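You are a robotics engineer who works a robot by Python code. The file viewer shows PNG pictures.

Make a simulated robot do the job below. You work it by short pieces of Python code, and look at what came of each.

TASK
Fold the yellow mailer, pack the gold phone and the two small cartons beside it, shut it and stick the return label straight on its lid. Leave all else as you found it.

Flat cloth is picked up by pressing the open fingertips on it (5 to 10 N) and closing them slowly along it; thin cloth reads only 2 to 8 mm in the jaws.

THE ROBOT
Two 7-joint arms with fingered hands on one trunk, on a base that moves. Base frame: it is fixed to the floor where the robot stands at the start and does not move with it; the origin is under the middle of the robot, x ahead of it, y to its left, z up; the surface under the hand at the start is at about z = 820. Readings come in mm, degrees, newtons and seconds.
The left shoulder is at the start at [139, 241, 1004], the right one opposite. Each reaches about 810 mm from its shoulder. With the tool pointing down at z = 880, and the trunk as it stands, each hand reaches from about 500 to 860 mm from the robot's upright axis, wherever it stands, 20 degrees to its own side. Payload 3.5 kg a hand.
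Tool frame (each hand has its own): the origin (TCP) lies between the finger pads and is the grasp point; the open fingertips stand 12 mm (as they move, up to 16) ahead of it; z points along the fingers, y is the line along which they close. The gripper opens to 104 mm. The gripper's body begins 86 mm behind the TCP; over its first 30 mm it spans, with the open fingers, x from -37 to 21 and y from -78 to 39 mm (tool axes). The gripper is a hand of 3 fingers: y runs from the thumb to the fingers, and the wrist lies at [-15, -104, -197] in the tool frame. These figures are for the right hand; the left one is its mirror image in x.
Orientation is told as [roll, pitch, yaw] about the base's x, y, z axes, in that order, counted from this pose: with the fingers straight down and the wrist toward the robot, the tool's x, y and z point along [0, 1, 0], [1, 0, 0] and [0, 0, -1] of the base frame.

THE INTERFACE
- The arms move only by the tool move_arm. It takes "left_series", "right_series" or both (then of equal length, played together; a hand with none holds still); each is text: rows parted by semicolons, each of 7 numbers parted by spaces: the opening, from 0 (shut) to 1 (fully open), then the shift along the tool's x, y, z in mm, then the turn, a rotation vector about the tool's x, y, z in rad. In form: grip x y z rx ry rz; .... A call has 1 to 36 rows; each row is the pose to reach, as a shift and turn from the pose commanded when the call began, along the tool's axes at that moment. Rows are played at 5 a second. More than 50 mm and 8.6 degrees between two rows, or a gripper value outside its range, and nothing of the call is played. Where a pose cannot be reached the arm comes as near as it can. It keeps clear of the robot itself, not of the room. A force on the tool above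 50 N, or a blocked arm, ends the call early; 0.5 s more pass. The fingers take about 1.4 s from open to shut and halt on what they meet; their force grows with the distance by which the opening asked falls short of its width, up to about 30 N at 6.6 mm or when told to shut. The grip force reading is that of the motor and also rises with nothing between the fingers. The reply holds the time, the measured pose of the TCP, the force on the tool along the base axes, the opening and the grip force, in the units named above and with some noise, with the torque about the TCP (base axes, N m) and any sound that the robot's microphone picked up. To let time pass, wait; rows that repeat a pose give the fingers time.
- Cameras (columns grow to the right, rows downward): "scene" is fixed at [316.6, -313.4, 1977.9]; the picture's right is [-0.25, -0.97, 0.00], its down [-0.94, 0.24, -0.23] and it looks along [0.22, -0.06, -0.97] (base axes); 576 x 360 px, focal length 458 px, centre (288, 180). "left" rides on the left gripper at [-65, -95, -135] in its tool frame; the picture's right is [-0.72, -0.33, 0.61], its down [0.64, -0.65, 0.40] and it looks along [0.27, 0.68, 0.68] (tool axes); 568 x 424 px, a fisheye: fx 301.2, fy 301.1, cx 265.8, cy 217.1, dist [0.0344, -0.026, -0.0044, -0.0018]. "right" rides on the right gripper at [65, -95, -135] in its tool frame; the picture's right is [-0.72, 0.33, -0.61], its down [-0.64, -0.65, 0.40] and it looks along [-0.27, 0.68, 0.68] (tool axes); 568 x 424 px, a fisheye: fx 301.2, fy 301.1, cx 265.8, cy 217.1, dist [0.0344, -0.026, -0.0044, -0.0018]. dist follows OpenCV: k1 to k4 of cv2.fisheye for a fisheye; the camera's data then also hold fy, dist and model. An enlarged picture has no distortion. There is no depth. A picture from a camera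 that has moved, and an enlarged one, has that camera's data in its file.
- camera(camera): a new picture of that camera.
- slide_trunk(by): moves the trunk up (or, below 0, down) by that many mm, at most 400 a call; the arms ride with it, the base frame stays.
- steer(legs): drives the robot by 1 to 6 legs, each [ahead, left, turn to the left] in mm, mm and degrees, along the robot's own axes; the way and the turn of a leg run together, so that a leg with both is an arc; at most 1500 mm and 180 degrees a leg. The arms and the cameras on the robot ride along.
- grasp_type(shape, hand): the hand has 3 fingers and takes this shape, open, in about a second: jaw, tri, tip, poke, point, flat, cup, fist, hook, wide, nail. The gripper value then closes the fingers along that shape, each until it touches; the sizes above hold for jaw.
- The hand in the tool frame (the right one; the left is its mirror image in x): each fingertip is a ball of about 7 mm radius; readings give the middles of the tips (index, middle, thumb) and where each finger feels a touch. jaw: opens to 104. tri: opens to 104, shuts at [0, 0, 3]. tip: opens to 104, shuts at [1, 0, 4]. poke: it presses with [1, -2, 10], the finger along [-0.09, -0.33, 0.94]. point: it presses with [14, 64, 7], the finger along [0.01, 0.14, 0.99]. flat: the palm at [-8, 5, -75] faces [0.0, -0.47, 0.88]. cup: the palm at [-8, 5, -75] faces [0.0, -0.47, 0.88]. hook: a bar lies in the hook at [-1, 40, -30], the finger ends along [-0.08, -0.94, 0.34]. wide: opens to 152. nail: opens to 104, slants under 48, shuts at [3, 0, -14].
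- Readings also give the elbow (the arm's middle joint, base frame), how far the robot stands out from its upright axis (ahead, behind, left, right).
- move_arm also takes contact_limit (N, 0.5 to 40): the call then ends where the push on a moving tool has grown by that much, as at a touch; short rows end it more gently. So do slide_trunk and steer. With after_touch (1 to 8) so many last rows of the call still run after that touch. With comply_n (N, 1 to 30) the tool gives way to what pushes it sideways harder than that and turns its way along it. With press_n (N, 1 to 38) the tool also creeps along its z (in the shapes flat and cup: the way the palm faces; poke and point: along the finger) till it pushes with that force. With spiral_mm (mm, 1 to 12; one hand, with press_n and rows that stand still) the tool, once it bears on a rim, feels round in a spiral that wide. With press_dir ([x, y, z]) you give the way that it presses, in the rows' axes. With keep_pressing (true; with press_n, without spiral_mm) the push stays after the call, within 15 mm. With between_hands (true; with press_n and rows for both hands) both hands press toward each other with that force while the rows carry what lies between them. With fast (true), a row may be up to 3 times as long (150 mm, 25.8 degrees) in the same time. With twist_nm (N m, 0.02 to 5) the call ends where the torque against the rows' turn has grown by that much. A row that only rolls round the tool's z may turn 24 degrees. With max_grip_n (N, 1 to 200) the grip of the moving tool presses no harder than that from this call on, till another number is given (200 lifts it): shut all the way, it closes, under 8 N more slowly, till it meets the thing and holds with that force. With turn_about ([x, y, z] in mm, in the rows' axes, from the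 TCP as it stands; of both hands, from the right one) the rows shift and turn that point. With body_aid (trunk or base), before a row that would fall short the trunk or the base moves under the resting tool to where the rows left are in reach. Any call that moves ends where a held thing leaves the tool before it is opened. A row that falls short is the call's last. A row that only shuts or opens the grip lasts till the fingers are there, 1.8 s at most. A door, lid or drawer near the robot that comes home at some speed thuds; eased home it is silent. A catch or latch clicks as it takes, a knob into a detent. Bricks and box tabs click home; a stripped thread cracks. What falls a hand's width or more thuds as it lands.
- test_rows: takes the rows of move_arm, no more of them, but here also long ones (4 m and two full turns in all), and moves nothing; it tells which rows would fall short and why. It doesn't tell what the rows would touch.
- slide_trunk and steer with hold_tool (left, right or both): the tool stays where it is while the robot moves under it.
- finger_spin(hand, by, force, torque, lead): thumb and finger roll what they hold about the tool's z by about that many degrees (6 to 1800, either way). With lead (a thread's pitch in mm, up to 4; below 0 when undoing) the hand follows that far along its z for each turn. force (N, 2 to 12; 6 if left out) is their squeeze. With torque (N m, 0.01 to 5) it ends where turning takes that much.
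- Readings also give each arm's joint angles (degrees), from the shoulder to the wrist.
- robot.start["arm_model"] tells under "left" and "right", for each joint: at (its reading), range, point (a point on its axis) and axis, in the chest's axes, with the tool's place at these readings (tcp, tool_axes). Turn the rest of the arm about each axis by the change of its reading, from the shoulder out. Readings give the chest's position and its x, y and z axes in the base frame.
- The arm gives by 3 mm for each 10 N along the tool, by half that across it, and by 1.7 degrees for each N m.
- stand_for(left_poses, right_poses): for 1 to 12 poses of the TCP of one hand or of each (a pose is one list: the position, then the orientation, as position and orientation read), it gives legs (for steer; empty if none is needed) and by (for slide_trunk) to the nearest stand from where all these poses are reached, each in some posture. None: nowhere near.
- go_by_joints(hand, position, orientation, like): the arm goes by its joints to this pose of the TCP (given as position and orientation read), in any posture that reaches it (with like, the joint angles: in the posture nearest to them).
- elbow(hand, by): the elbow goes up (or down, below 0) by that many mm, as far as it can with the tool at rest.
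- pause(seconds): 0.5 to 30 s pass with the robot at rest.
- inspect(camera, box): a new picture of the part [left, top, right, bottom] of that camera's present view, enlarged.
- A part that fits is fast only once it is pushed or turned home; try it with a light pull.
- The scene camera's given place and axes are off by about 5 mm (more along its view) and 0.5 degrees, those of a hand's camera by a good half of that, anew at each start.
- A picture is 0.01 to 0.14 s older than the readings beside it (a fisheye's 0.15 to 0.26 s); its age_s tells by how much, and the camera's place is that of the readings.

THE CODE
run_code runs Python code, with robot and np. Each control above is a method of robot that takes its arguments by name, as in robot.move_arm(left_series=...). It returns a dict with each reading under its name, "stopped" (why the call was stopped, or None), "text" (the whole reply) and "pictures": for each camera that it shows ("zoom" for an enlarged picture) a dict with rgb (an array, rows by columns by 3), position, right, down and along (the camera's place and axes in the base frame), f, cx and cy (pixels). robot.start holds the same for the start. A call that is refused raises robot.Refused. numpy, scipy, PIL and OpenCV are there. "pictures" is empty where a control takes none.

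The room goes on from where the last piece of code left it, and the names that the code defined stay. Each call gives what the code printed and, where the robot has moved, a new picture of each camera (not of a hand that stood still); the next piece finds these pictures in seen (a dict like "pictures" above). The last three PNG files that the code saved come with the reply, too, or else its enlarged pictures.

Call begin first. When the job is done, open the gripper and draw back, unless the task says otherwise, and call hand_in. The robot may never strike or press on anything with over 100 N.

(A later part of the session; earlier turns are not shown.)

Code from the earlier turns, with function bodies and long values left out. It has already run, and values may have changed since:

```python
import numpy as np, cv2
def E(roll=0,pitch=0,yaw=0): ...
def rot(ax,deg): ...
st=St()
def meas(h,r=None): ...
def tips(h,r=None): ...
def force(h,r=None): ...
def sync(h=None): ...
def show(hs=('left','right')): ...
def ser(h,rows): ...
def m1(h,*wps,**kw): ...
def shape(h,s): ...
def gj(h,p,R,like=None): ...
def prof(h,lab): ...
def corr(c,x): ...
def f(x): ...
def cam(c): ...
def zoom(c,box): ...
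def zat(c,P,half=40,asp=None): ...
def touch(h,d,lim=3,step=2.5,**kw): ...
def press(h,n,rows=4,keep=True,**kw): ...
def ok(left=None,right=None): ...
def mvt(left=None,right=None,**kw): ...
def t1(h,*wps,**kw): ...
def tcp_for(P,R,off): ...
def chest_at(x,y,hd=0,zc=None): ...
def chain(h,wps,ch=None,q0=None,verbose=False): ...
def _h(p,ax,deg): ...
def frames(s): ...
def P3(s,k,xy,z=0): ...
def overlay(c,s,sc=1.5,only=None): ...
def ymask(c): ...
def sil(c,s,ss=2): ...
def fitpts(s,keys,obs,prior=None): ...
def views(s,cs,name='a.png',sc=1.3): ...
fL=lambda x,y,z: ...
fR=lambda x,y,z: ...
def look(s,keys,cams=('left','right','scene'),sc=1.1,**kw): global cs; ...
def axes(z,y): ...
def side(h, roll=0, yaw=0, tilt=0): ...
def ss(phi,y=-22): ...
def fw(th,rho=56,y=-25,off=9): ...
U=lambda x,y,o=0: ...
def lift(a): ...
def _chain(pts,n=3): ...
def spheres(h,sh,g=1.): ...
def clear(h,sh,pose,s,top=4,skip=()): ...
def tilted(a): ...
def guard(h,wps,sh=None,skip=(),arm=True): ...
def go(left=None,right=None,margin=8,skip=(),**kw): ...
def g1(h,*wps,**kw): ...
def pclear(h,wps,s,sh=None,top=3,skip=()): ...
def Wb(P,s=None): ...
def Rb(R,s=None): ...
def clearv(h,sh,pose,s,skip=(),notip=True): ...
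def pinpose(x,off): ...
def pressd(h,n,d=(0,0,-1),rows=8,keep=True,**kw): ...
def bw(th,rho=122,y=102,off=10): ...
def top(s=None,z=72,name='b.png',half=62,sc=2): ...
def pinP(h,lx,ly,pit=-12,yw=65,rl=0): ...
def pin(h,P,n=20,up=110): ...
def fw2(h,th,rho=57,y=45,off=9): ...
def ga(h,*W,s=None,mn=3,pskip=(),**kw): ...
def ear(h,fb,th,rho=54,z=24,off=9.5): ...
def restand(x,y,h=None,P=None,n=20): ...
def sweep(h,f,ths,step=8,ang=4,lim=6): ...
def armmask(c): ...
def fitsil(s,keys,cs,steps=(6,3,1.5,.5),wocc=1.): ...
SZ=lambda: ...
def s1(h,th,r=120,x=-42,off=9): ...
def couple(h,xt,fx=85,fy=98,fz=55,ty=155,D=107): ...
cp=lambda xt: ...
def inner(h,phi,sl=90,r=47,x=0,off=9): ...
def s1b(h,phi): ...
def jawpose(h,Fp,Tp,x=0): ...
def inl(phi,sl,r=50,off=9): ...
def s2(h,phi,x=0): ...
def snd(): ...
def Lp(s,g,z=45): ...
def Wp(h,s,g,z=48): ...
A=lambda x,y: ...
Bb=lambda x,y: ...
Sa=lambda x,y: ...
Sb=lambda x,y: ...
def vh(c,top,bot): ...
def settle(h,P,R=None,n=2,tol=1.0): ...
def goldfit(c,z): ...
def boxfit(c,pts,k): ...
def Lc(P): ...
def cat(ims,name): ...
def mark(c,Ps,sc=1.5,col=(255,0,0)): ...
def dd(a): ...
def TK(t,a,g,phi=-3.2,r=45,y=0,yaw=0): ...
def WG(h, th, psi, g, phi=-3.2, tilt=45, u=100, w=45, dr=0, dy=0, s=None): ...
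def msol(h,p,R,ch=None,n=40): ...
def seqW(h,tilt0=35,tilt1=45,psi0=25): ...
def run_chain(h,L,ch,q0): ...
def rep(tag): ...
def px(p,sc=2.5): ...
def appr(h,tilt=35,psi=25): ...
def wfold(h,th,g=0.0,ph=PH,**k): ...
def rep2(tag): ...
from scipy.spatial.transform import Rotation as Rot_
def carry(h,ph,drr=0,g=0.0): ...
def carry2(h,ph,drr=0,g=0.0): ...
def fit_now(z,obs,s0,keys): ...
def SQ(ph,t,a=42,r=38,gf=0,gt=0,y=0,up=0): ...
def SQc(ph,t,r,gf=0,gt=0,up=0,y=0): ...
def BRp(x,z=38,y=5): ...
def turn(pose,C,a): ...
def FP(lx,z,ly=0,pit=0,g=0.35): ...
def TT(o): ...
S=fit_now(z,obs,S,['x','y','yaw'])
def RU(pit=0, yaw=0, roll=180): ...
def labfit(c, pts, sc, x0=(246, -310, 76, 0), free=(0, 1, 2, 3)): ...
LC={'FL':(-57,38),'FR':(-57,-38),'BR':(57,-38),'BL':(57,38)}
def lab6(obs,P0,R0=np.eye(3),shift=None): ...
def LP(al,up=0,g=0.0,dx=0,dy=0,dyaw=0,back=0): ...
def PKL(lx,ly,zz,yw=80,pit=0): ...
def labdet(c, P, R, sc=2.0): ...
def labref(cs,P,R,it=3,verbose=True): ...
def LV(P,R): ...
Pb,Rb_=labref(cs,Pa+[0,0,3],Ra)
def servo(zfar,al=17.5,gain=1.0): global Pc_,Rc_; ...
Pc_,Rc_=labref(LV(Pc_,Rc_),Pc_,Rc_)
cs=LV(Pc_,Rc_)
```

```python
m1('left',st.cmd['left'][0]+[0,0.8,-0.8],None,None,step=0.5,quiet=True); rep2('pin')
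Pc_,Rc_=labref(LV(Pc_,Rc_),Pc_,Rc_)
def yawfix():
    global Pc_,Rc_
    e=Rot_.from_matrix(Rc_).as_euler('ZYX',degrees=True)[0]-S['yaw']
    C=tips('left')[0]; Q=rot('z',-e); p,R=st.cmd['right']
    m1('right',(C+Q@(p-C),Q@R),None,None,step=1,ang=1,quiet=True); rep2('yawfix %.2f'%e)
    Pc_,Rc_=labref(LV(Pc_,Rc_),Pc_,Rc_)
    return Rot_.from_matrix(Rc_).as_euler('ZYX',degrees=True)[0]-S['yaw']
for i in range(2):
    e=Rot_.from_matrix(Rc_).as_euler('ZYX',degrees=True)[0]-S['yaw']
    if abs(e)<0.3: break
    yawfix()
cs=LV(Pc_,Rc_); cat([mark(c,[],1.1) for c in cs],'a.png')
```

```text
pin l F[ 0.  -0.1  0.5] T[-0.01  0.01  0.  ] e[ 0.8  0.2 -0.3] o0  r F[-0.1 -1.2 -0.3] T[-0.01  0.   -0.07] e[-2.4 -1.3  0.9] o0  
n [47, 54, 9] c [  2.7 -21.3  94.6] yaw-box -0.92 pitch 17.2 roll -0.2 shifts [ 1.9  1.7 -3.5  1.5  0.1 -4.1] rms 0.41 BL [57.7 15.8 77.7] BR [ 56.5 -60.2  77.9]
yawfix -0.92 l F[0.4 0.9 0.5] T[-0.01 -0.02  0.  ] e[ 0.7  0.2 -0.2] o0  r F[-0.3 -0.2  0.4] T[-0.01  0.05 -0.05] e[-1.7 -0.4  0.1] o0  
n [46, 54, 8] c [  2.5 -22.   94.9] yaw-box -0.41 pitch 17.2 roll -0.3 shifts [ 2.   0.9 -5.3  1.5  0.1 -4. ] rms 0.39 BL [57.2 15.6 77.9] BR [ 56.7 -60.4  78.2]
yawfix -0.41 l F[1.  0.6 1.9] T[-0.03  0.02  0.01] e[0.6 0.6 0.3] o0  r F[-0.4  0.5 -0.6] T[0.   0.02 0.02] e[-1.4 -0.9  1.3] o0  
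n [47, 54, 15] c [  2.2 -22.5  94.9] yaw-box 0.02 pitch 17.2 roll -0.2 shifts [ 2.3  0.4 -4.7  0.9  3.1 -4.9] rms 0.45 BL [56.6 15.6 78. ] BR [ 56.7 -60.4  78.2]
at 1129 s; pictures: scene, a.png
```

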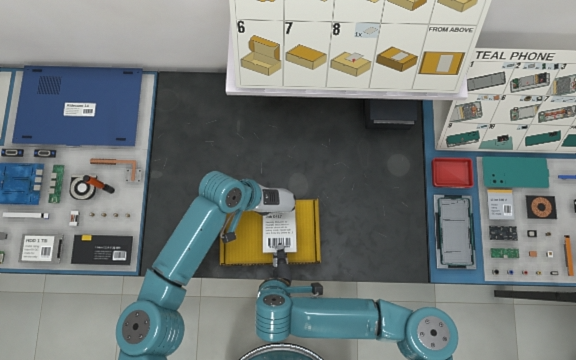

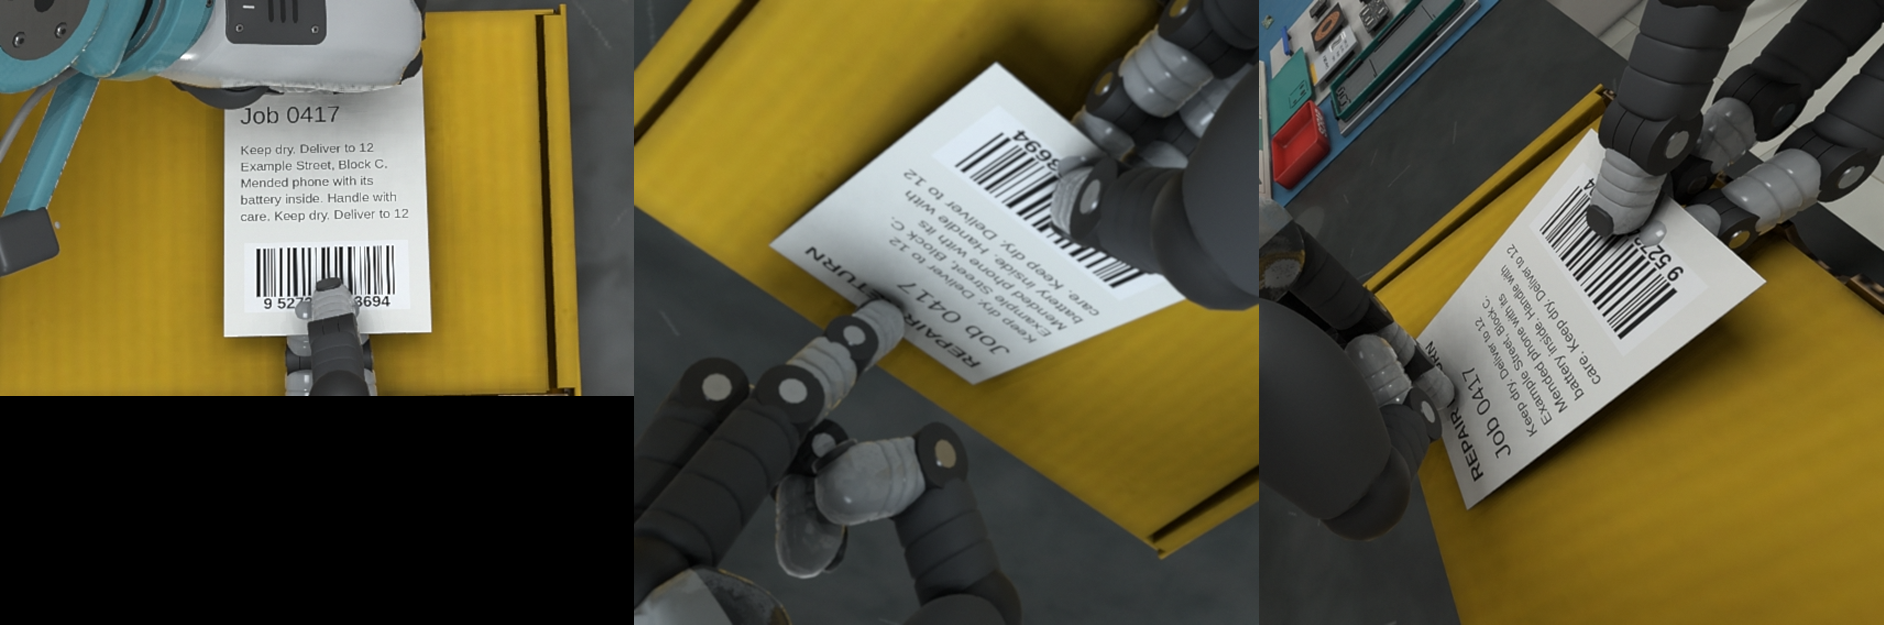

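```python
pressd('left',3,rows=5,quiet=True); rep2('press')
Pc_,Rc_=labref(LV(Pc_,Rc_),Pc_,Rc_)
p,R=st.cmd['right']; Rz=rot('z',S['yaw'])
m1('right',(p+[0,0,1.5],R,0.07),None,None,None,quiet=True); rep2('open'); print(st.last.get('right_touch'),st.last.get('left_touch'))
Pc_,Rc_=labref(LV(Pc_,Rc_),Pc_,Rc_)
cs=LV(Pc_,Rc_); cat([mark(c,[],1.1) for c in cs],'a.png')
```

```text
press l F[ 0.6 -0.4  2. ] T[-0.01  0.02  0.02] e[ 0.1 -0.1  0.6] o0  r F[-0.7  0.3 -1.2] T[-0.02  0.   -0.02] e[-1.5 -0.9  1.4] o0  
n [44, 54, 10] c [  2.3 -22.2  94.2] yaw-box 0.11 pitch 17.2 roll -0.2 shifts [ 2.2  0.5 -3.9  0.7  0.  -3.9] rms 0.4 BL [56.6 15.9 77.2] BR [ 56.8 -60.1  77.5]
open l F[ 0.1 -0.2  2. ] T[-0.02  0.03 -0.02] e[-0.   0.3  0.3] o0  r F[-0.3 -0.2  0. ] T[-0.02  0.04  0.01] e[-2.   0.3  0.4] o4  
None [[-4.9, 1.8, 10.8], None, None]
n [45, 54, 6] c [  1.7 -22.5  94.9] yaw-box 0.05 pitch 17.1 roll -0.2 shifts [ 2.4  1.4 -3.   1.1  0.1 -4.4] rms 0.38 BL [56.1 15.6 78. ] BR [ 56.3 -60.4  78.2]
at 1132 s; pictures: scene, right, a.png
```

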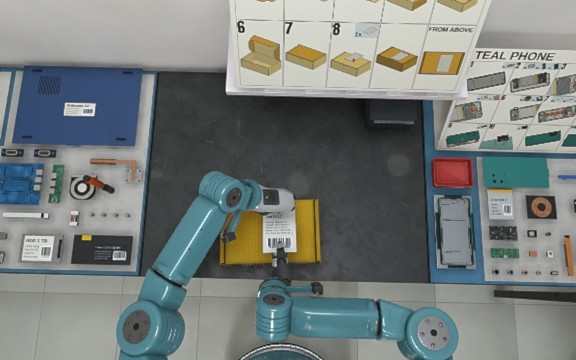

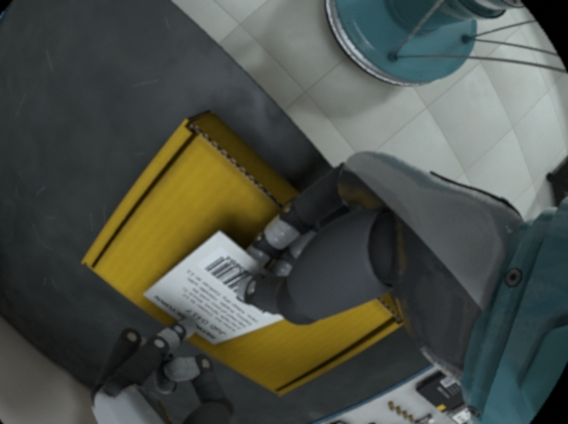

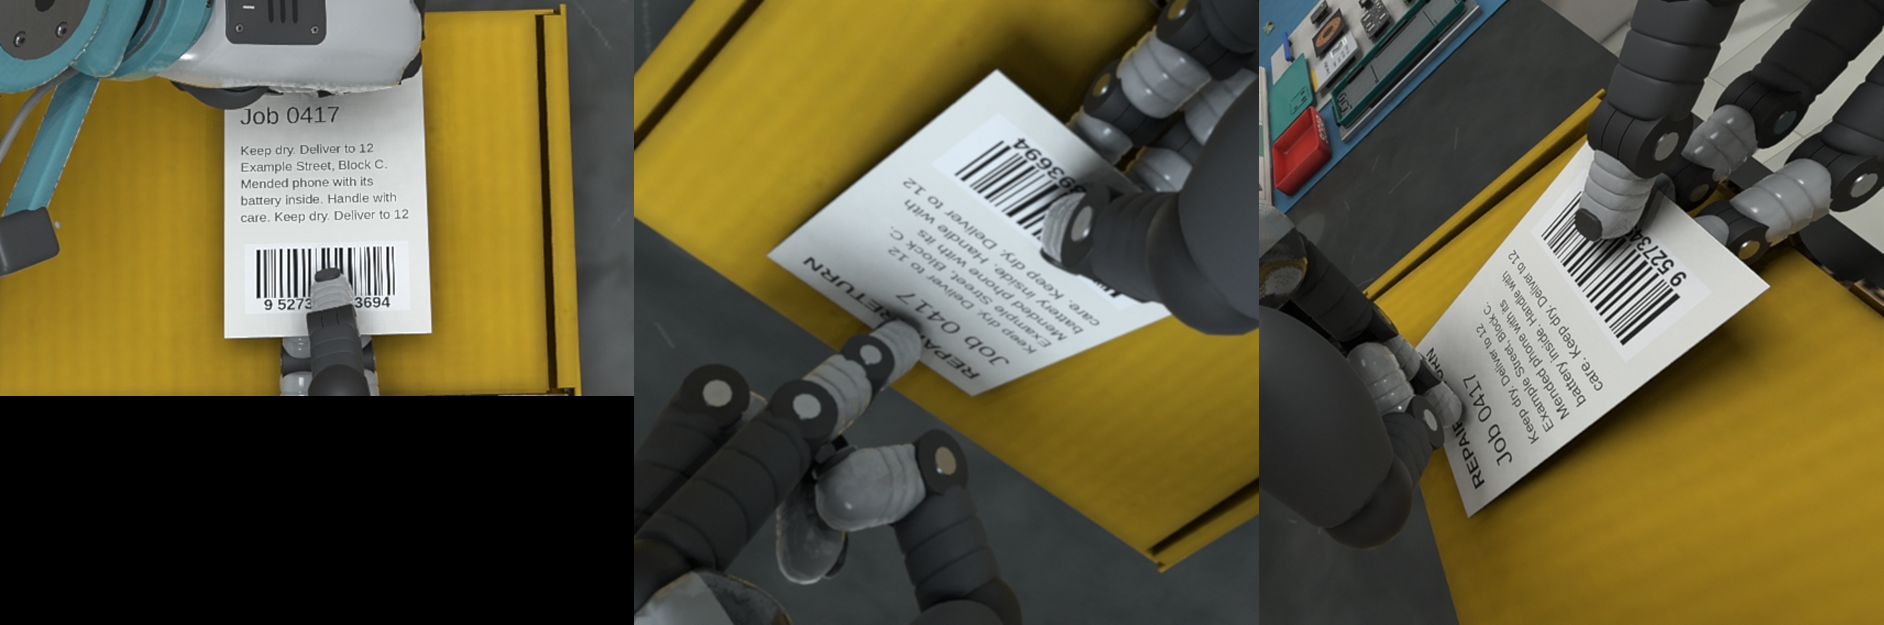

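```python
p,R=st.cmd['right']
m1('right',p+Rz@[-9,0,0],None,step=1.5,quiet=True); rep2('9')
Pc_,Rc_=labref(LV(Pc_,Rc_),Pc_,Rc_)
m1('right',p+Rz@[-32,0,-1],None,None,step=1.5,quiet=True); rep2('32'); snd()
Rl=rot('z',S['yaw'])@rot('y',-2); c=Wb([0,-22.5,74.5])
cs=LV(c,Rl); cat([mark(c_,[],1.1) for c_ in cs],'a.png')
Pc_,Rc_=labref(cs,c,Rl)
```

```text
9 l F[0.7 1.4 3.5] T[ 0.03  0.06 -0.01] e[-0.3  0.7 -2.4] o0  r F[-0.1  0.1 -0.5] T[-0.01  0.02  0.01] e[-0.6 -0.4  1.2] o7  
n [45, 53, 30] c [ -0.7 -21.3  92.8] yaw-box 0.49 pitch 15.4 roll -0.2 shifts [ 1.7 -0.  -3.5  1.   3.5 -2.9] rms 0.65 BL [53.9 17.2 77.6] BR [ 54.7 -58.8  77.9]
32 l F[0.4 0.  2.1] T[ 0.02 -0.01  0.  ] e[ 0.4 -1.8 -6.2] o0  r F[-0.5 -0.2  0.6] T[-0.04 -0.01  0.01] e[-1.4  0.2  1.2] o7  
n [51, 55, 48] c [ -2.6 -22.   75. ] yaw-box 0.71 pitch -1.7 roll -0.2 shifts [ 2.5  1.9 -3.3 -0.5  2.9 -2.9] rms 0.31 BL [53.9 16.7 76.5] BR [ 54.8 -59.3  76.8]
at 1137 s; pictures: scene, right, left, a.png
```

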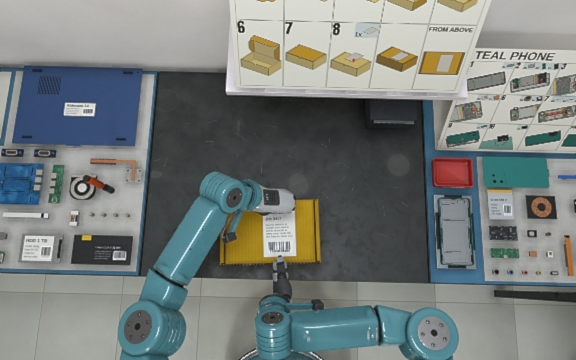

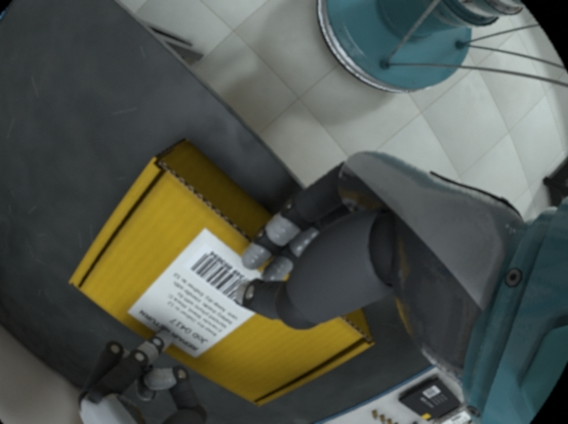

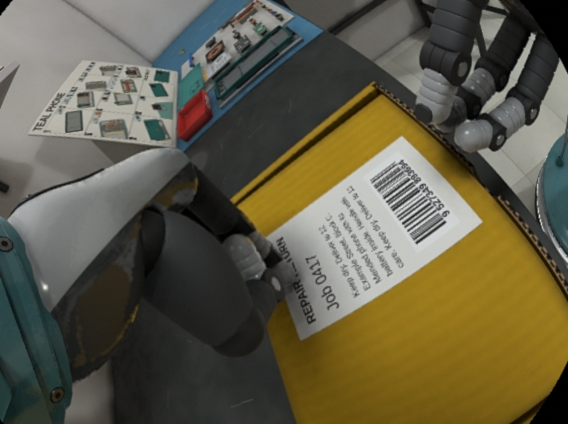

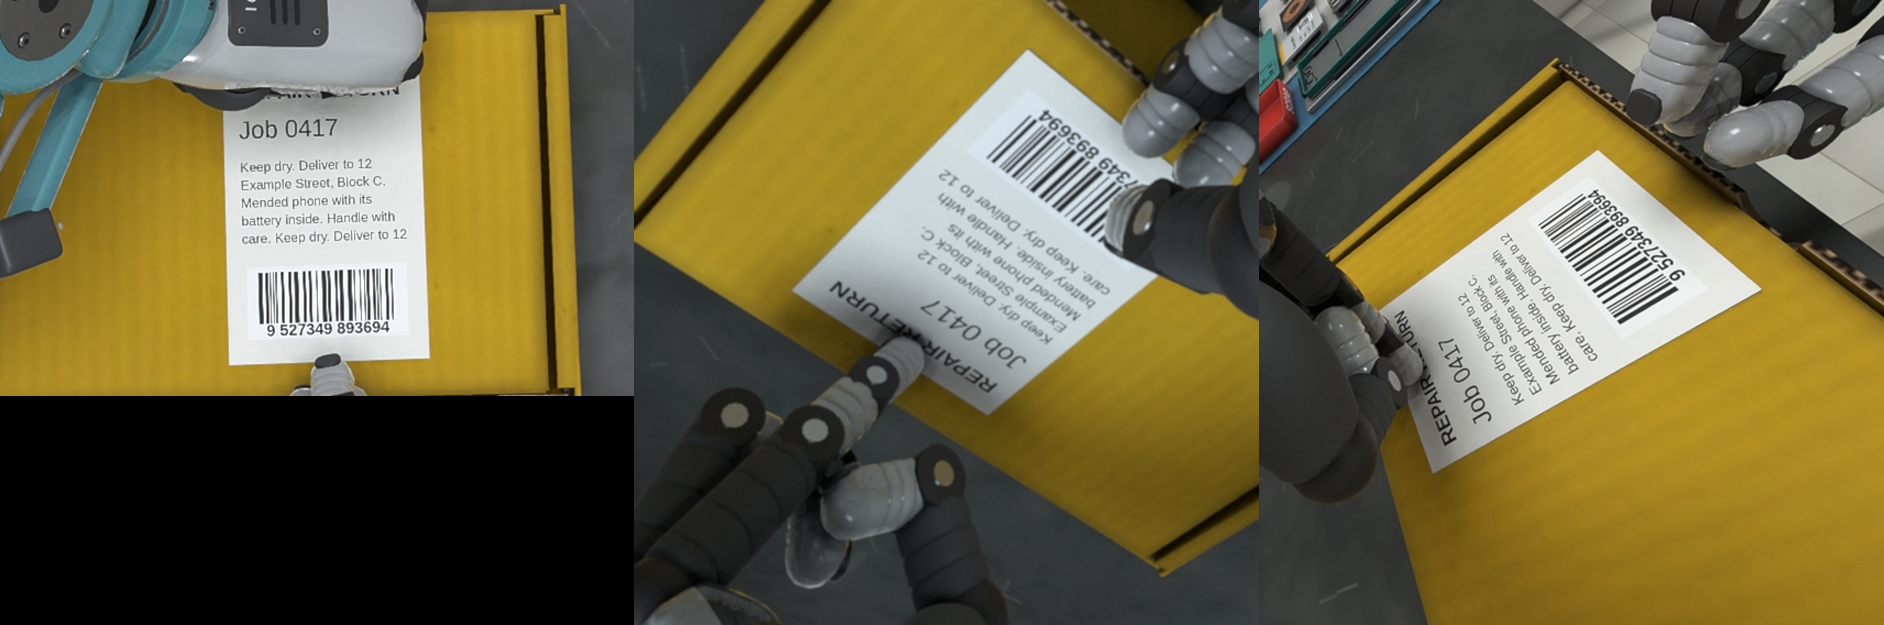

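```python
p,R=st.cmd['right']
W=[p+[-10,-20,40],([-110,-200,160],RU(30,0,180),0.3)]
print(ok(right=W)); g1('right',*W,quiet=True)
sync('left')
pressd('left',9,rows=8,keep=False,quiet=True); rep2('far'); snd(); sync('left')
m1('left',st.cmd['left'][0]+[0,0,14],step=4,quiet=True)
def dab(lx,ly,n=9,rows=9):
    z0=73.5+lx*0.03+7.5
    m1('left',PKL(lx,ly,z0+11,85),step=15,quiet=True)
    m1('left',PKL(lx,ly,z0+1,85),step=3,contact_limit=2,quiet=True)
    pressd('left',n,rows=rows,keep=False,quiet=True); F=force('left'); t=Lc(tips('left')[0]).round(1); snd(); sync('left')
    m1('left',st.cmd['left'][0]+[0,0,14],step=5,quiet=True)
    print((lx,ly),F.round(1),t)
dab(-2,-22)
Pc_,Rc_=labref([zat('scene',Wb([0,-20,80]),32),zat('left',Pc_,150)],Pc_,Rc_)
```

```text
True
far l F[ 2.  -1.5  9.1] T[0.05 0.03 0.02] e[ 0.3 -0.2  2.7] o0  r F[-0.3 -0.1  0.6] T[ 0.01 -0.01  0.  ] e[-2.5 -0.7  2. ] o28  
left p [-62.  -26.6  83.7] ori [  0.    0.1 -82.7] F [-0.1 -1.2  1.9] open 0.2 gf 0.1 poke q [ 80  15 -70  63  92 -66 -43] elb [-284.  252.  271.]
  >> stopped in row 4 (left hand): the force on the tool changed by as much as was asked; the commanded pose now lies on the row's line, as far along as the tool got ['left_touch: [[-4.3, 5.7, 12.0], -, -]', "stopped in row 4 (left hand): the force on the tool changed by as much as was asked; the commanded pose now lies on the row's line, as far along as the tool got"]
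(-2, -22) [ 1.  -2.9  6.3] [ -4.1 -11.4  80.1]
n [61, 19] c [ -2.8 -22.1  77.5] yaw-box 0.47 pitch -1.8 roll -1.5 shifts [ 0.4  0.  -4.2] rms 1.13 BL [53.9 16.4 78.4] BR [ 54.5 -59.6  80.4]
at 1148 s; pictures: scene, right, left, 1508_zoom.png, 1510_zoom.png
```

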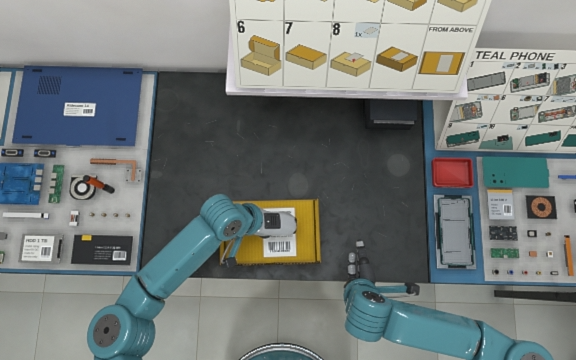

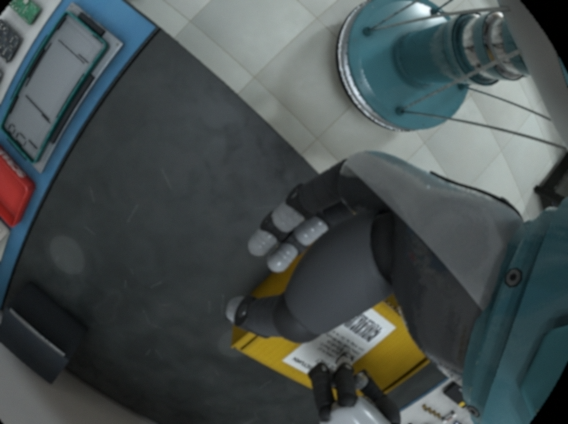

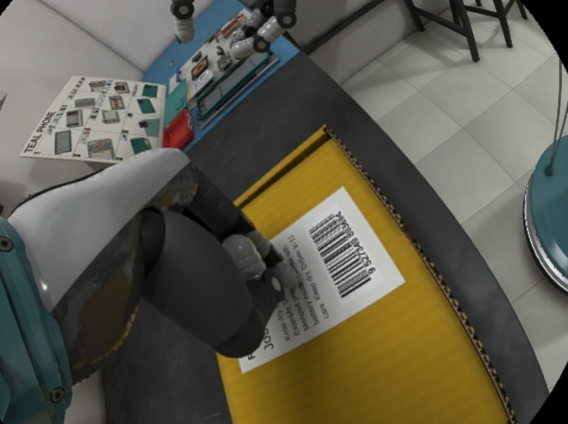

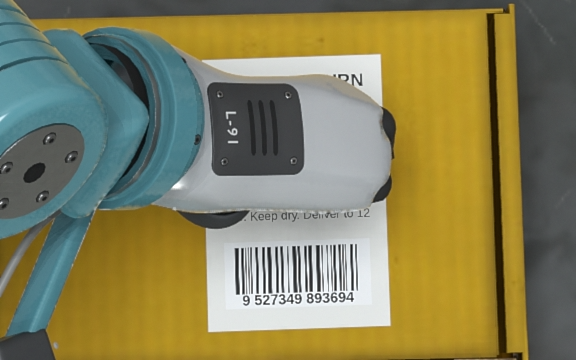

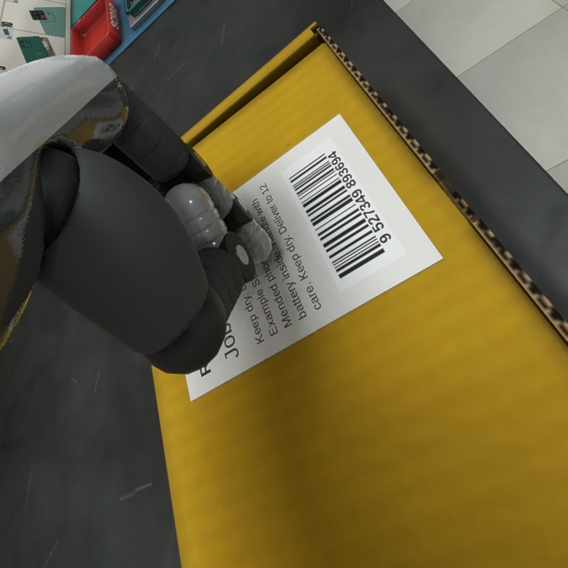

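```python
g1('left',st.cmd['left'][0]+[0,60,40],([-80,200,170],E(0,-15,-80)),quiet=True)
W=[([-60,-270,170],RU(25,0,130),0.0),([-60,-270,170],RU(40,20,80),0.0),([-70,-250,160],E(0,0,80),0.0)]
print(ok(right=W),guard('right',W))
g1('right',*W,quiet=True); show()
z=zat('scene',Wb([0,0,70]),50); cat([mark(z,[],2.5)],'b.png')
```

```text
True [((145, 'cam', 8), 'rtray'), ((168, 'forearm', 13), 'shelf')]
left p [-81.7 199.9 166.8] ori [  0.1 -14.9 -79.9] F [ 0.3  0.2 -0.5] open 0.2 gf 0.0 poke q [ 73  48 -51  74 114 -78 -62] elb [-361.  409.  276.]
right p [ -72.  -249.6  162. ] ori [ 0.1  0.3 80.3] F [ 1.  -0.6 -0.5] open 0.0 gf 8.8 jaw q [ 86  43 -68  75 -74  77 129] elb [-329. -467.  313.]
at 1154 s; pictures: scene, right, left, b.png
```

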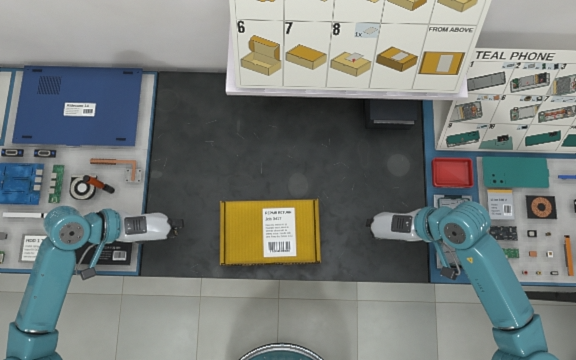

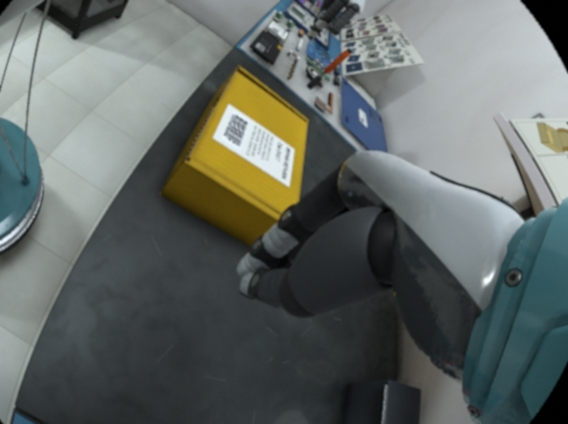

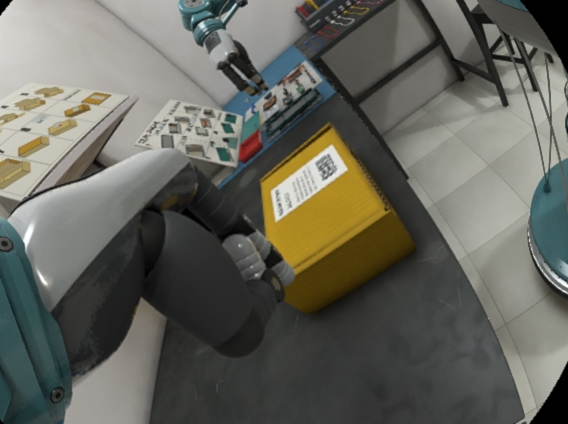

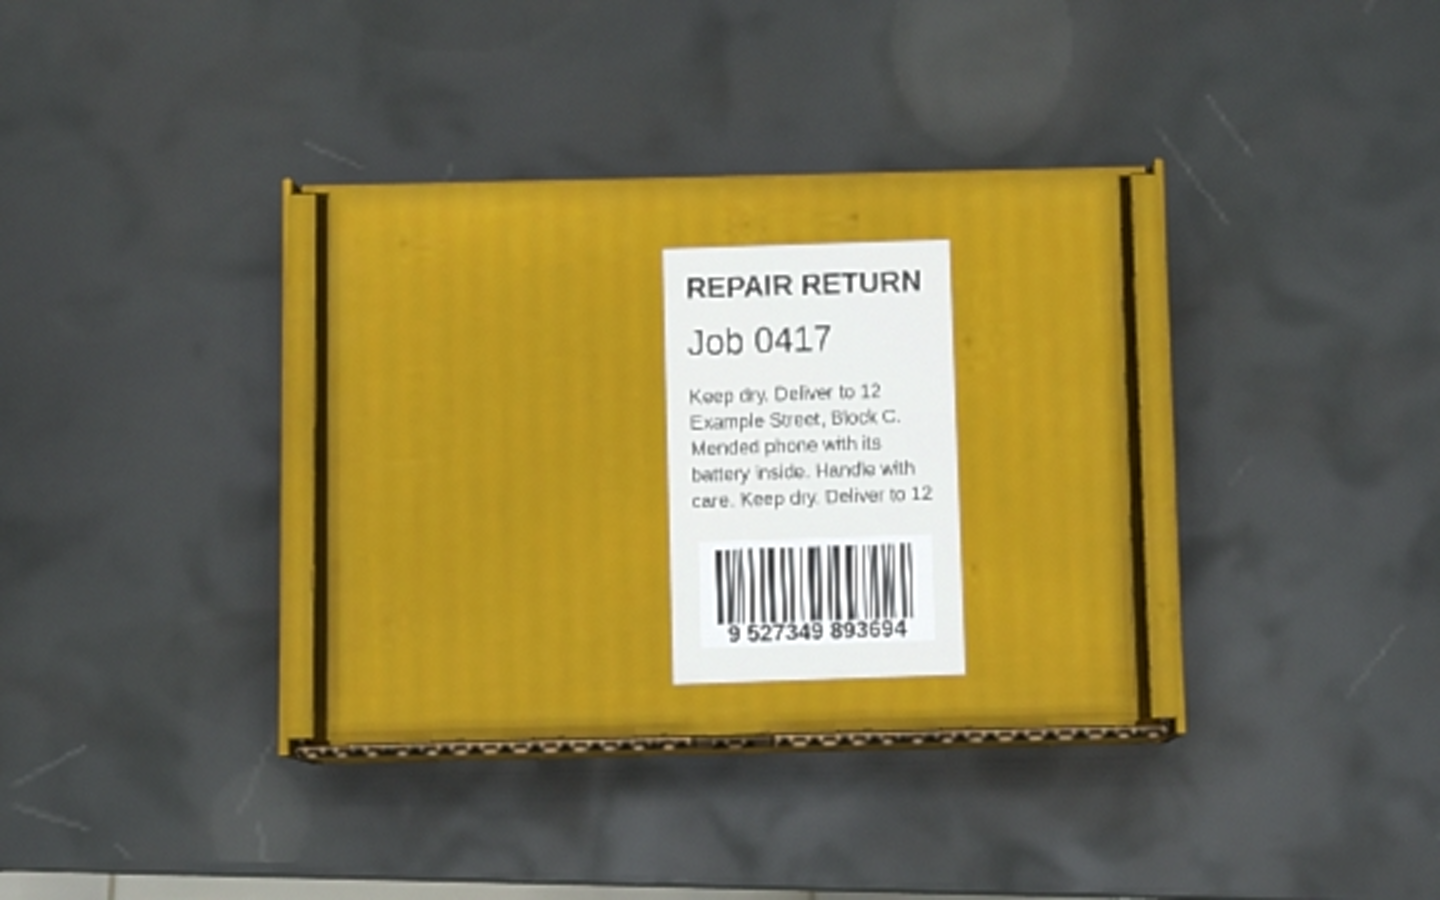

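```python
def zl_(lx): return 73.0+lx*0.03
PLp=PKL(0,80,zl_(0)+20,75,-19)
g1('left',(PLp[0]+[0,10,40],PLp[1]),PLp,quiet=True)
touch('left',[0,0,-18],lim=2,step=2.5); pressd('left',12,rows=10)
Rw=Rb(E(0,0,85))
def WPt(lx,ly,up=0): return (Wb([lx,ly,zl_(lx)+12+up]),Rw,0.0)
W=[WPt(-2,-60,50),WPt(-2,-22,12)]
print(ok(right=W+[WPt(48,5),WPt(48,-50),WPt(-52,-50),WPt(-52,5)]))
g1('right',*W,quiet=True)
touch('right',[0,0,-18],lim=2,step=2.5)
m1('right',*[None]*6,press_n=7,quiet=True); sync('right'); rep2('press'); print(st.last.get('right_touch'))
p=st.cmd['right'][0]
m1('right',p+Rz@[0,-12,0],None,step=3,press_n=7,quiet=True); sync('right'); rep2('rub'); print(st.last.get('right_touch')); snd()
cs=[zat('right',Wb([0,-20,75]),130),zat('left',Wb([0,-20,75]),110),zat('scene',Wb([0,-20,80]),32)]; cat([mark(c_,[Pc_+Rc_@[*LC[k],0] for k in LC],1.1) for c_ in cs],'a.png')
```

```text
left p [-66.1  75.3  81.3] ori [ -0.1 -18.8 -72.2] F [-0.2 -0.3  0.8] open 0.2 gf 0.1 poke q [ 65  38 -58  80 103 -53 -51] elb [-344.  364.  223.]
  >> stopped in row 7 (left hand): the force on the tool changed by as much as was asked; the commanded pose now lies on the row's line, as far along as the tool got ['left_touch: [[-3.9, -0.3, 10.1], -, -]', "stopped in row 7 (left hand): the force on the tool changed by as much as was asked; the commanded pose now lies on the row's line, as far along as the tool got"]
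left p [-66.4  73.8  79.7] ori [ -0.1 -19.4 -72.2] F [-1.8  1.1 11.3] open 0.2 gf 0.1 poke q [ 65  38 -58  80 104 -53 -52] elb [-348.  366.  225.]
  >> None ['left_touch: [[-4.1, 4.2, 11.0], -, -]']
right hand would fall short: row 3 (row 3: the arm is stretched; short by 4.0 mm and 0.0 degrees; another posture of the arm reaches the last pose; with body_aid the robot looks for a place from which the rows are in reach)
False
right p [-67.5 -28.8  84.3] ori [-0.2  0.2 87.7] F [-0.4 -1.6  0.7] open 0.0 gf 9.3 jaw q [ 83  12 -75  59 -83  65 132] elb [-270. -309.  280.]
  >> stopped in row 8 (right hand): the force on the tool changed by as much as was asked; the commanded pose now lies on the row's line, as far along as the tool got ['left_touch: [[-4.9, 4.4, 10.6], -, -]', "stopped in row 8 (right hand): the force on the tool changed by as much as was asked; the commanded pose now lies on the row's line, as far along as the tool got"]
press l F[-1.9  1.5 13. ] T[-0.04  0.06 -0.04] e[-0.9  1.8  4.7] o0  r F[-1.2 -1.3  7.2] T[-0.01  0.02  0.  ] e[0. 0. 0.] o0  
None
rub l F[-1.   0.8 11.6] T[-0.08  0.07 -0.05] e[-0.7  1.7  4.6] o0  r F[-0.2  3.   6.7] T[ 0.05 -0.02 -0.03] e[0. 0. 0.] o0  
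None
at 1168 s; pictures: scene, right, left, a.png
```

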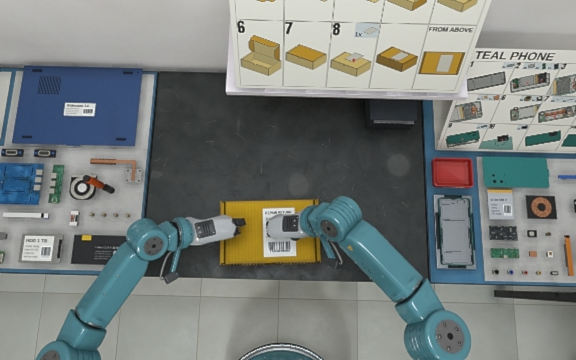

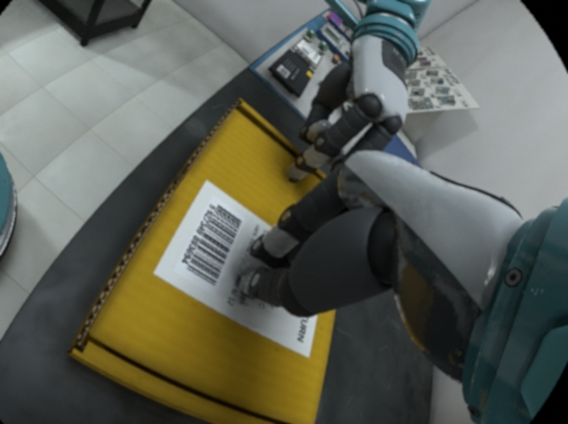

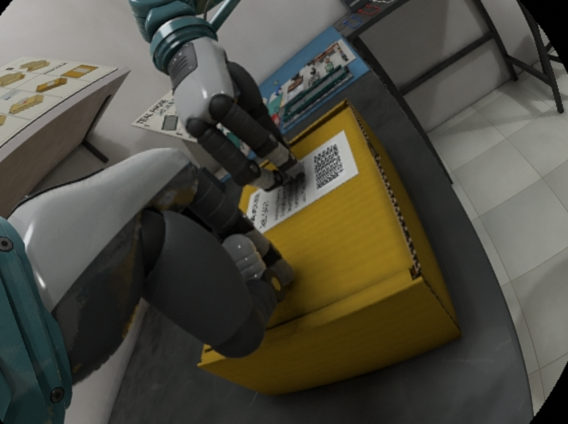

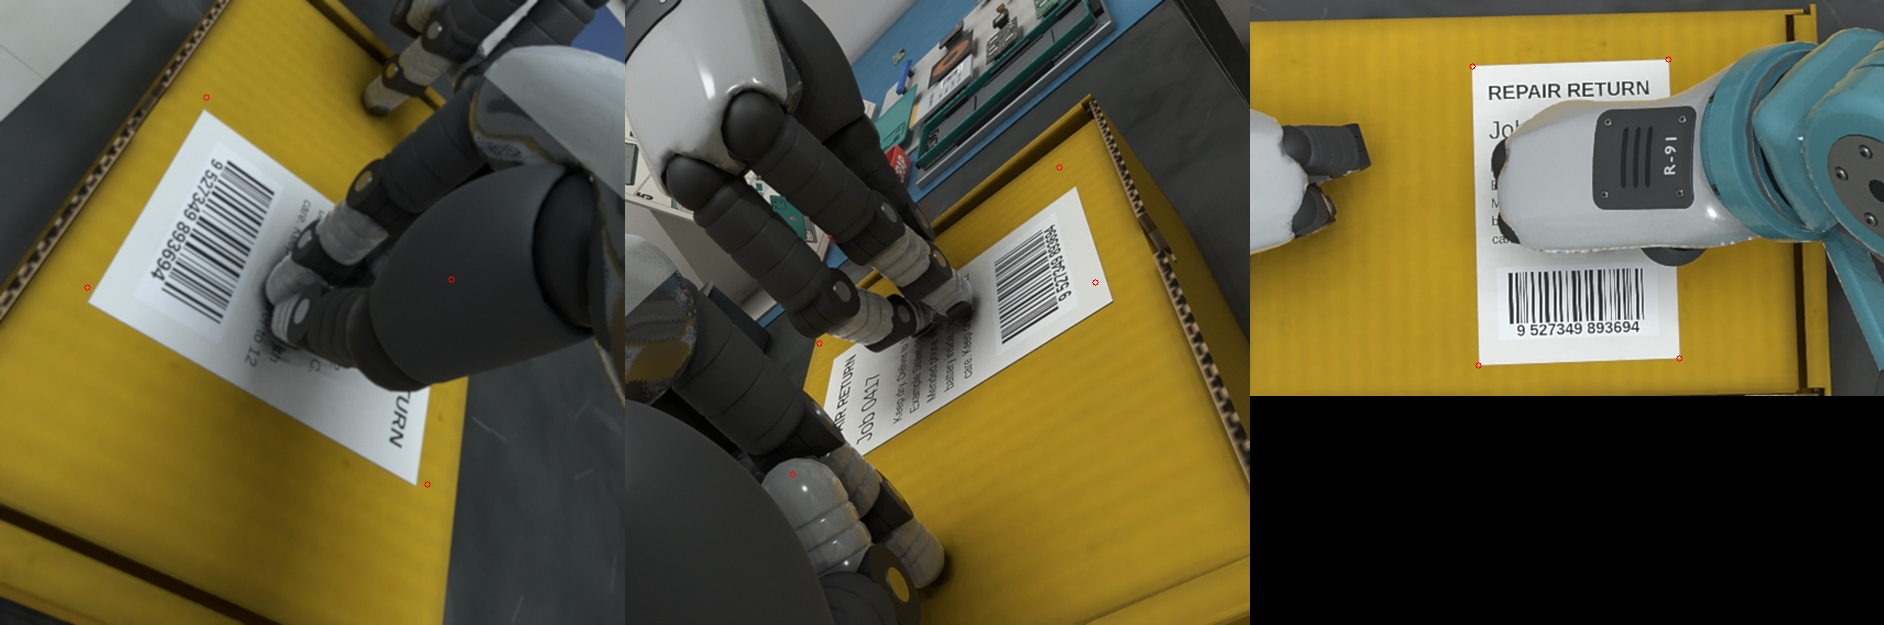

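```python
m1('right',st.cmd['right'][0]+[0,0,14],step=5,quiet=True)
sync('left'); m1('left',st.cmd['left'][0]+[0,0,14],step=5,quiet=True)
m1('left',PKL(-10,95,zl_(0)+18,75,-14),step=10,quiet=True)
touch('left',[0,0,-16],lim=2,step=2.5); pressd('left',12,rows=10,quiet=True)
Rw=Rb(E(0,0,45))
lanes=[]
for i,ly in enumerate((-52,-37,-22,-8,5)):
    xs=(-50,44) if i%2==0 else (44,-50)
    lanes+= [(xs[0],ly),(xs[1],ly)]
print(ok(right=[WPt(-50,-52,12)]+[WPt(*l) for l in lanes]))
```

```text
!! off left 6.7 0.5
left p [-76.2  89.5  87. ] ori [  0.1 -13.6 -72.2] F [ 0.  -0.4  0.2] open 0.2 gf 0.1 poke q [ 68  40 -60  84  99 -56 -45] elb [-348.  377.  241.]
left p [-75.3  90.3  81.1] ori [  0.1 -13.6 -72.8] F [0.7 0.4 1. ] open 0.2 gf 0.1 poke q [ 67  40 -60  83 100 -56 -47] elb [-347.  375.  240.]
  >> stopped in row 5 (left hand): the force on the tool changed by as much as was asked; the commanded pose now lies on the row's line, as far along as the tool got ['left_touch: [[-4.6, 2.9, 10.7], -, -]', "stopped in row 5 (left hand): the force on the tool changed by as much as was asked; the commanded pose now lies on the row's line, as far along as the tool got"]
True
at 1175 s; pictures: scene, right, left
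```

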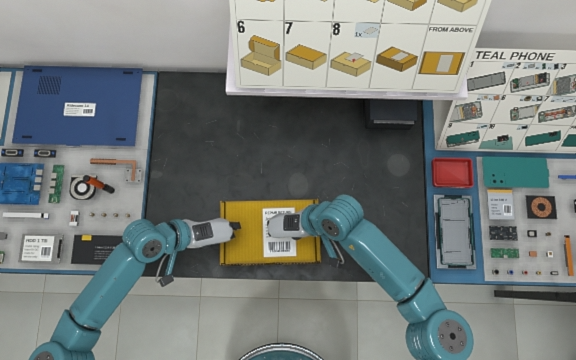

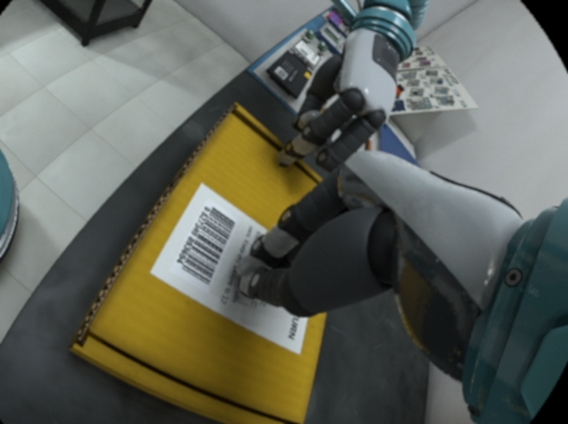

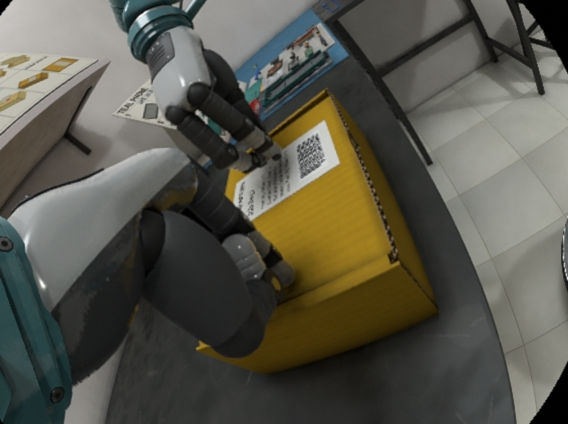

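```python
m1('right',WPt(-50,-52,12),step=15,quiet=True)
touch('right',[0,0,-18],lim=2,step=2.5)
m1('right',*[None]*6,press_n=7,quiet=True); sync('right')
for i in range(1,len(lanes)):
    a=np.array(lanes[i-1],float); b=np.array(lanes[i],float)
    cur=st.cmd['right'][0]; tg=WPt(*lanes[i])[0]; tg[2]=cur[2]+0.03*(b[0]-a[0])
    m1('right',tg,step=6,press_n=7,quiet=True); sync('right'); rep2(lanes[i]); snd()
    if st.last['stopped']: break
m1('right',st.cmd['right'][0]+[0,0,20],step=5,quiet=True)
sync('left'); m1('left',st.cmd['left'][0]+[0,0,20],step=5,quiet=True)
go(left=[([-130,220,190],E(0,-10,-70))],right=[([-120,-240,190],E(0,0,70),1.0)],quiet=True)
z=zat('scene',Wb([0,0,70]),50); cat([mark(z,[],2.5)],'b.png')
```

```text
right p [-108.8  -61.4   82.5] ori [-0.2  0.2 47.5] F [0.3 0.2 0.7] open 0.0 gf 9.1 jaw q [  46    3  -28   98 -150   92  172] elb [-362. -283.  129.]
  >> stopped in row 7 (right hand): the force on the tool changed by as much as was asked; the commanded pose now lies on the row's line, as far along as the tool got ['left_touch: [[-4.7, 2.9, 10.9], -, -]', "stopped in row 7 (right hand): the force on the tool changed by as much as was asked; the commanded pose now lies on the row's line, as far along as the tool got"]
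(44, -52) l F[-0.2  1.5 12.3] T[-0.07  0.07 -0.01] e[0.6 1.3 4.3] o0  r F[-2.2 -0.7  6.2] T[0.01 0.   0.01] e[0. 0. 0.] o0  
(44, -37) l F[-0.6  0.4 12.1] T[-0.07  0.06  0.01] e[-0.2  1.1  4.3] o0  r F[-0.7 -3.2  6.7] T[-0.06  0.06  0.02] e[0. 0. 0.] o0  
(-50, -37) l F[ 1.5 -0.6 10.9] T[ 0.08  0.13 -0.02] e[ 0.3 -1.2  3.5] o0  r F[ 4.  -5.4  7.2] T[-0.15  0.01  0.07] e[0. 0. 0.] o0  
(-50, -22) l F[ 0.6  2.3 11.8] T[ 0.09  0.05 -0.07] e[-0.4  1.7  2.6] o0  r F[-0.7 -1.4  5.5] T[-0.07  0.01 -0.01] e[0. 0. 0.] o0  
(44, -22) l F[ 1.8  2.4 11.8] T[ 0.12  0.05 -0.07] e[-0.7  1.9  2.7] o0  r F[-2.8 -0.3  6.7] T[-0.05  0.05 -0.03] e[0. 0. 0.] o0  
(44, -8) l F[ 0.6  3.4 13.6] T[ 0.12  0.09 -0.07] e[-0.7  1.8  2.7] o0  r F[ 0.  -3.1  8. ] T[-0.08  0.04  0.  ] e[0. 0. 0.] o0  
(-50, -8) l F[-0.9  3.8 11.6] T[ 0.15  0.09 -0.03] e[-0.7  1.9  2.4] o0  r F[1.9 0.8 6. ] T[ 0.   -0.06  0.01] e[0. 0. 0.] o0  
(-50, 5) l F[-2.9  5.4 12.7] T[ 0.13  0.1  -0.05] e[-0.6  2.7  2.9] o0  r F[ 0.6 -4.4  7.3] T[-0.05  0.04 -0.01] e[0. 0. 0.] o0  
(44, 5) l F[ 4.6 -0.6 11.9] T[ 0.02  0.05 -0.03] e[0.7 0.7 4.1] o0  r F[-2.3 -0.   7. ] T[-0.01  0.08 -0.02] e[0. 0. 0.] o0  
!! off left 8.2 0.6
left p [-74.9  89.2  91.5] ori [  0.1 -13.5 -72.7] F [-0.5  0.8  0.2] open 0.2 gf 0.1 poke q [ 68  40 -59  84  99 -57 -45] elb [-347.  374.  242.]
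at 1209 s; pictures: scene, right, left, b.png
```

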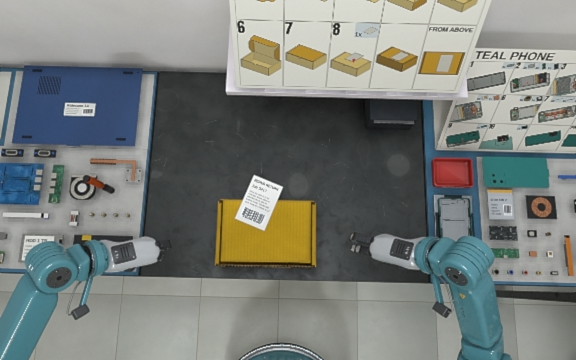

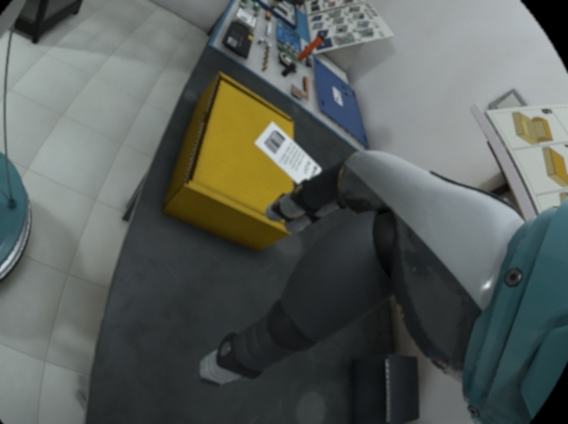

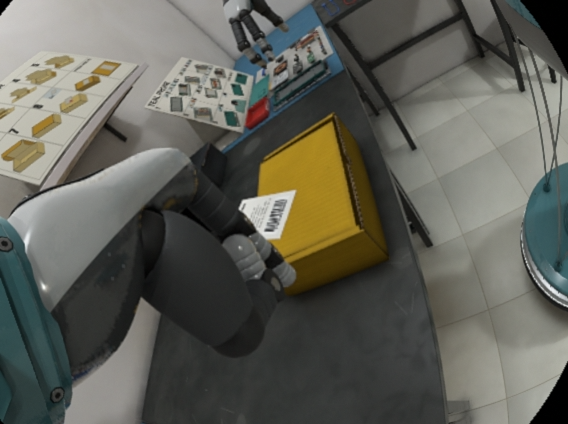

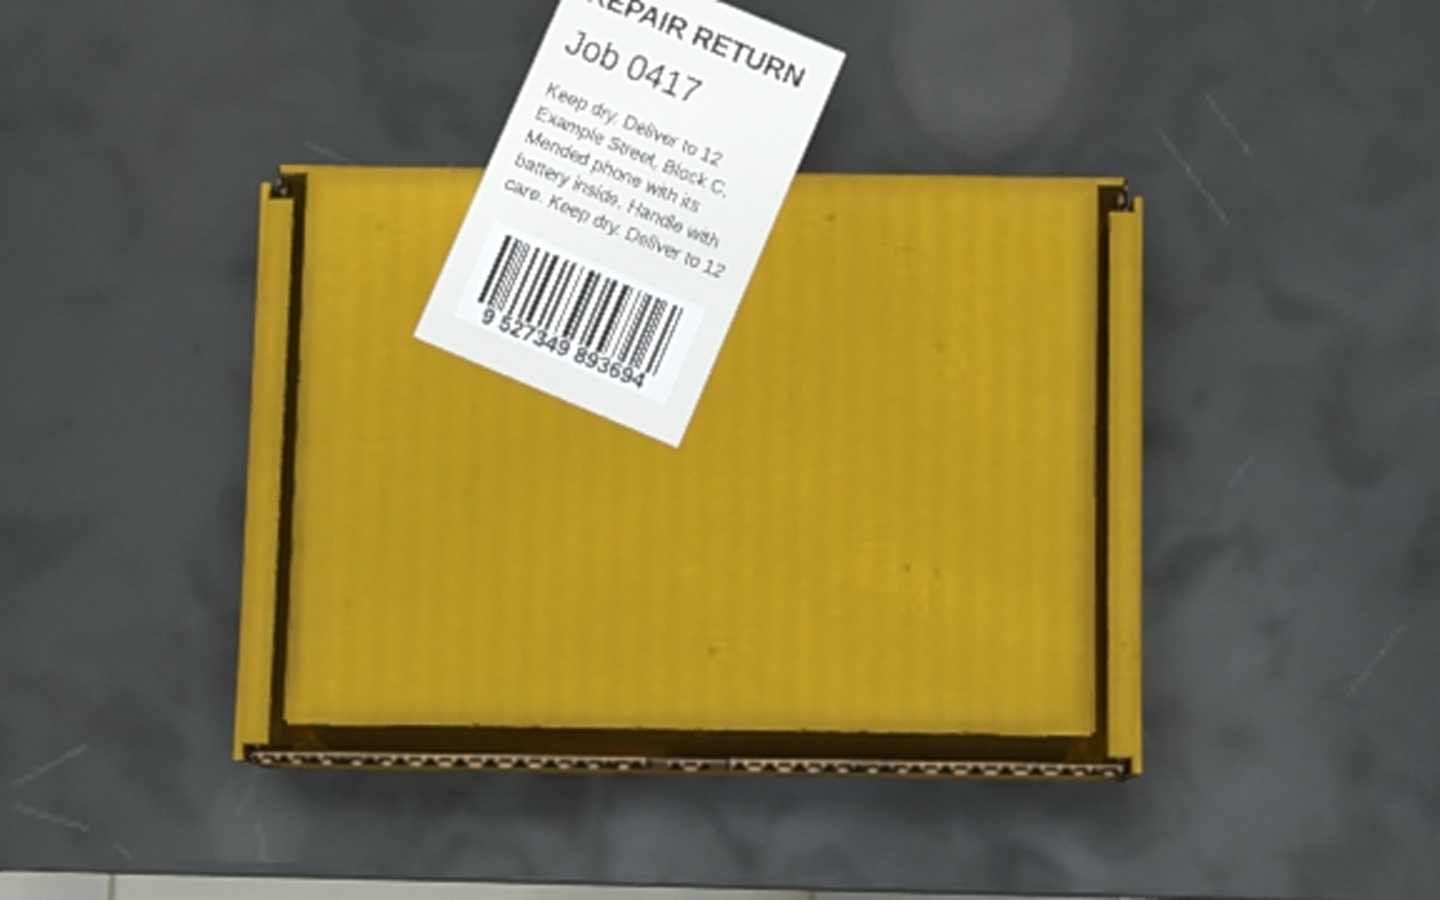

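```python
z=zat('scene',Wb([25,0,70]),55); cat([mark(z,[],2.5)],'b.png')
zr=zat('right',Wb([40,0,70]),80); zl=zat('left',Wb([10,30,70]),90); cat([mark(zr,[],1.6),mark(zl,[],1.6)],'a.png')
```

```text
at 1212 s; pictures: b.png, a.png
```

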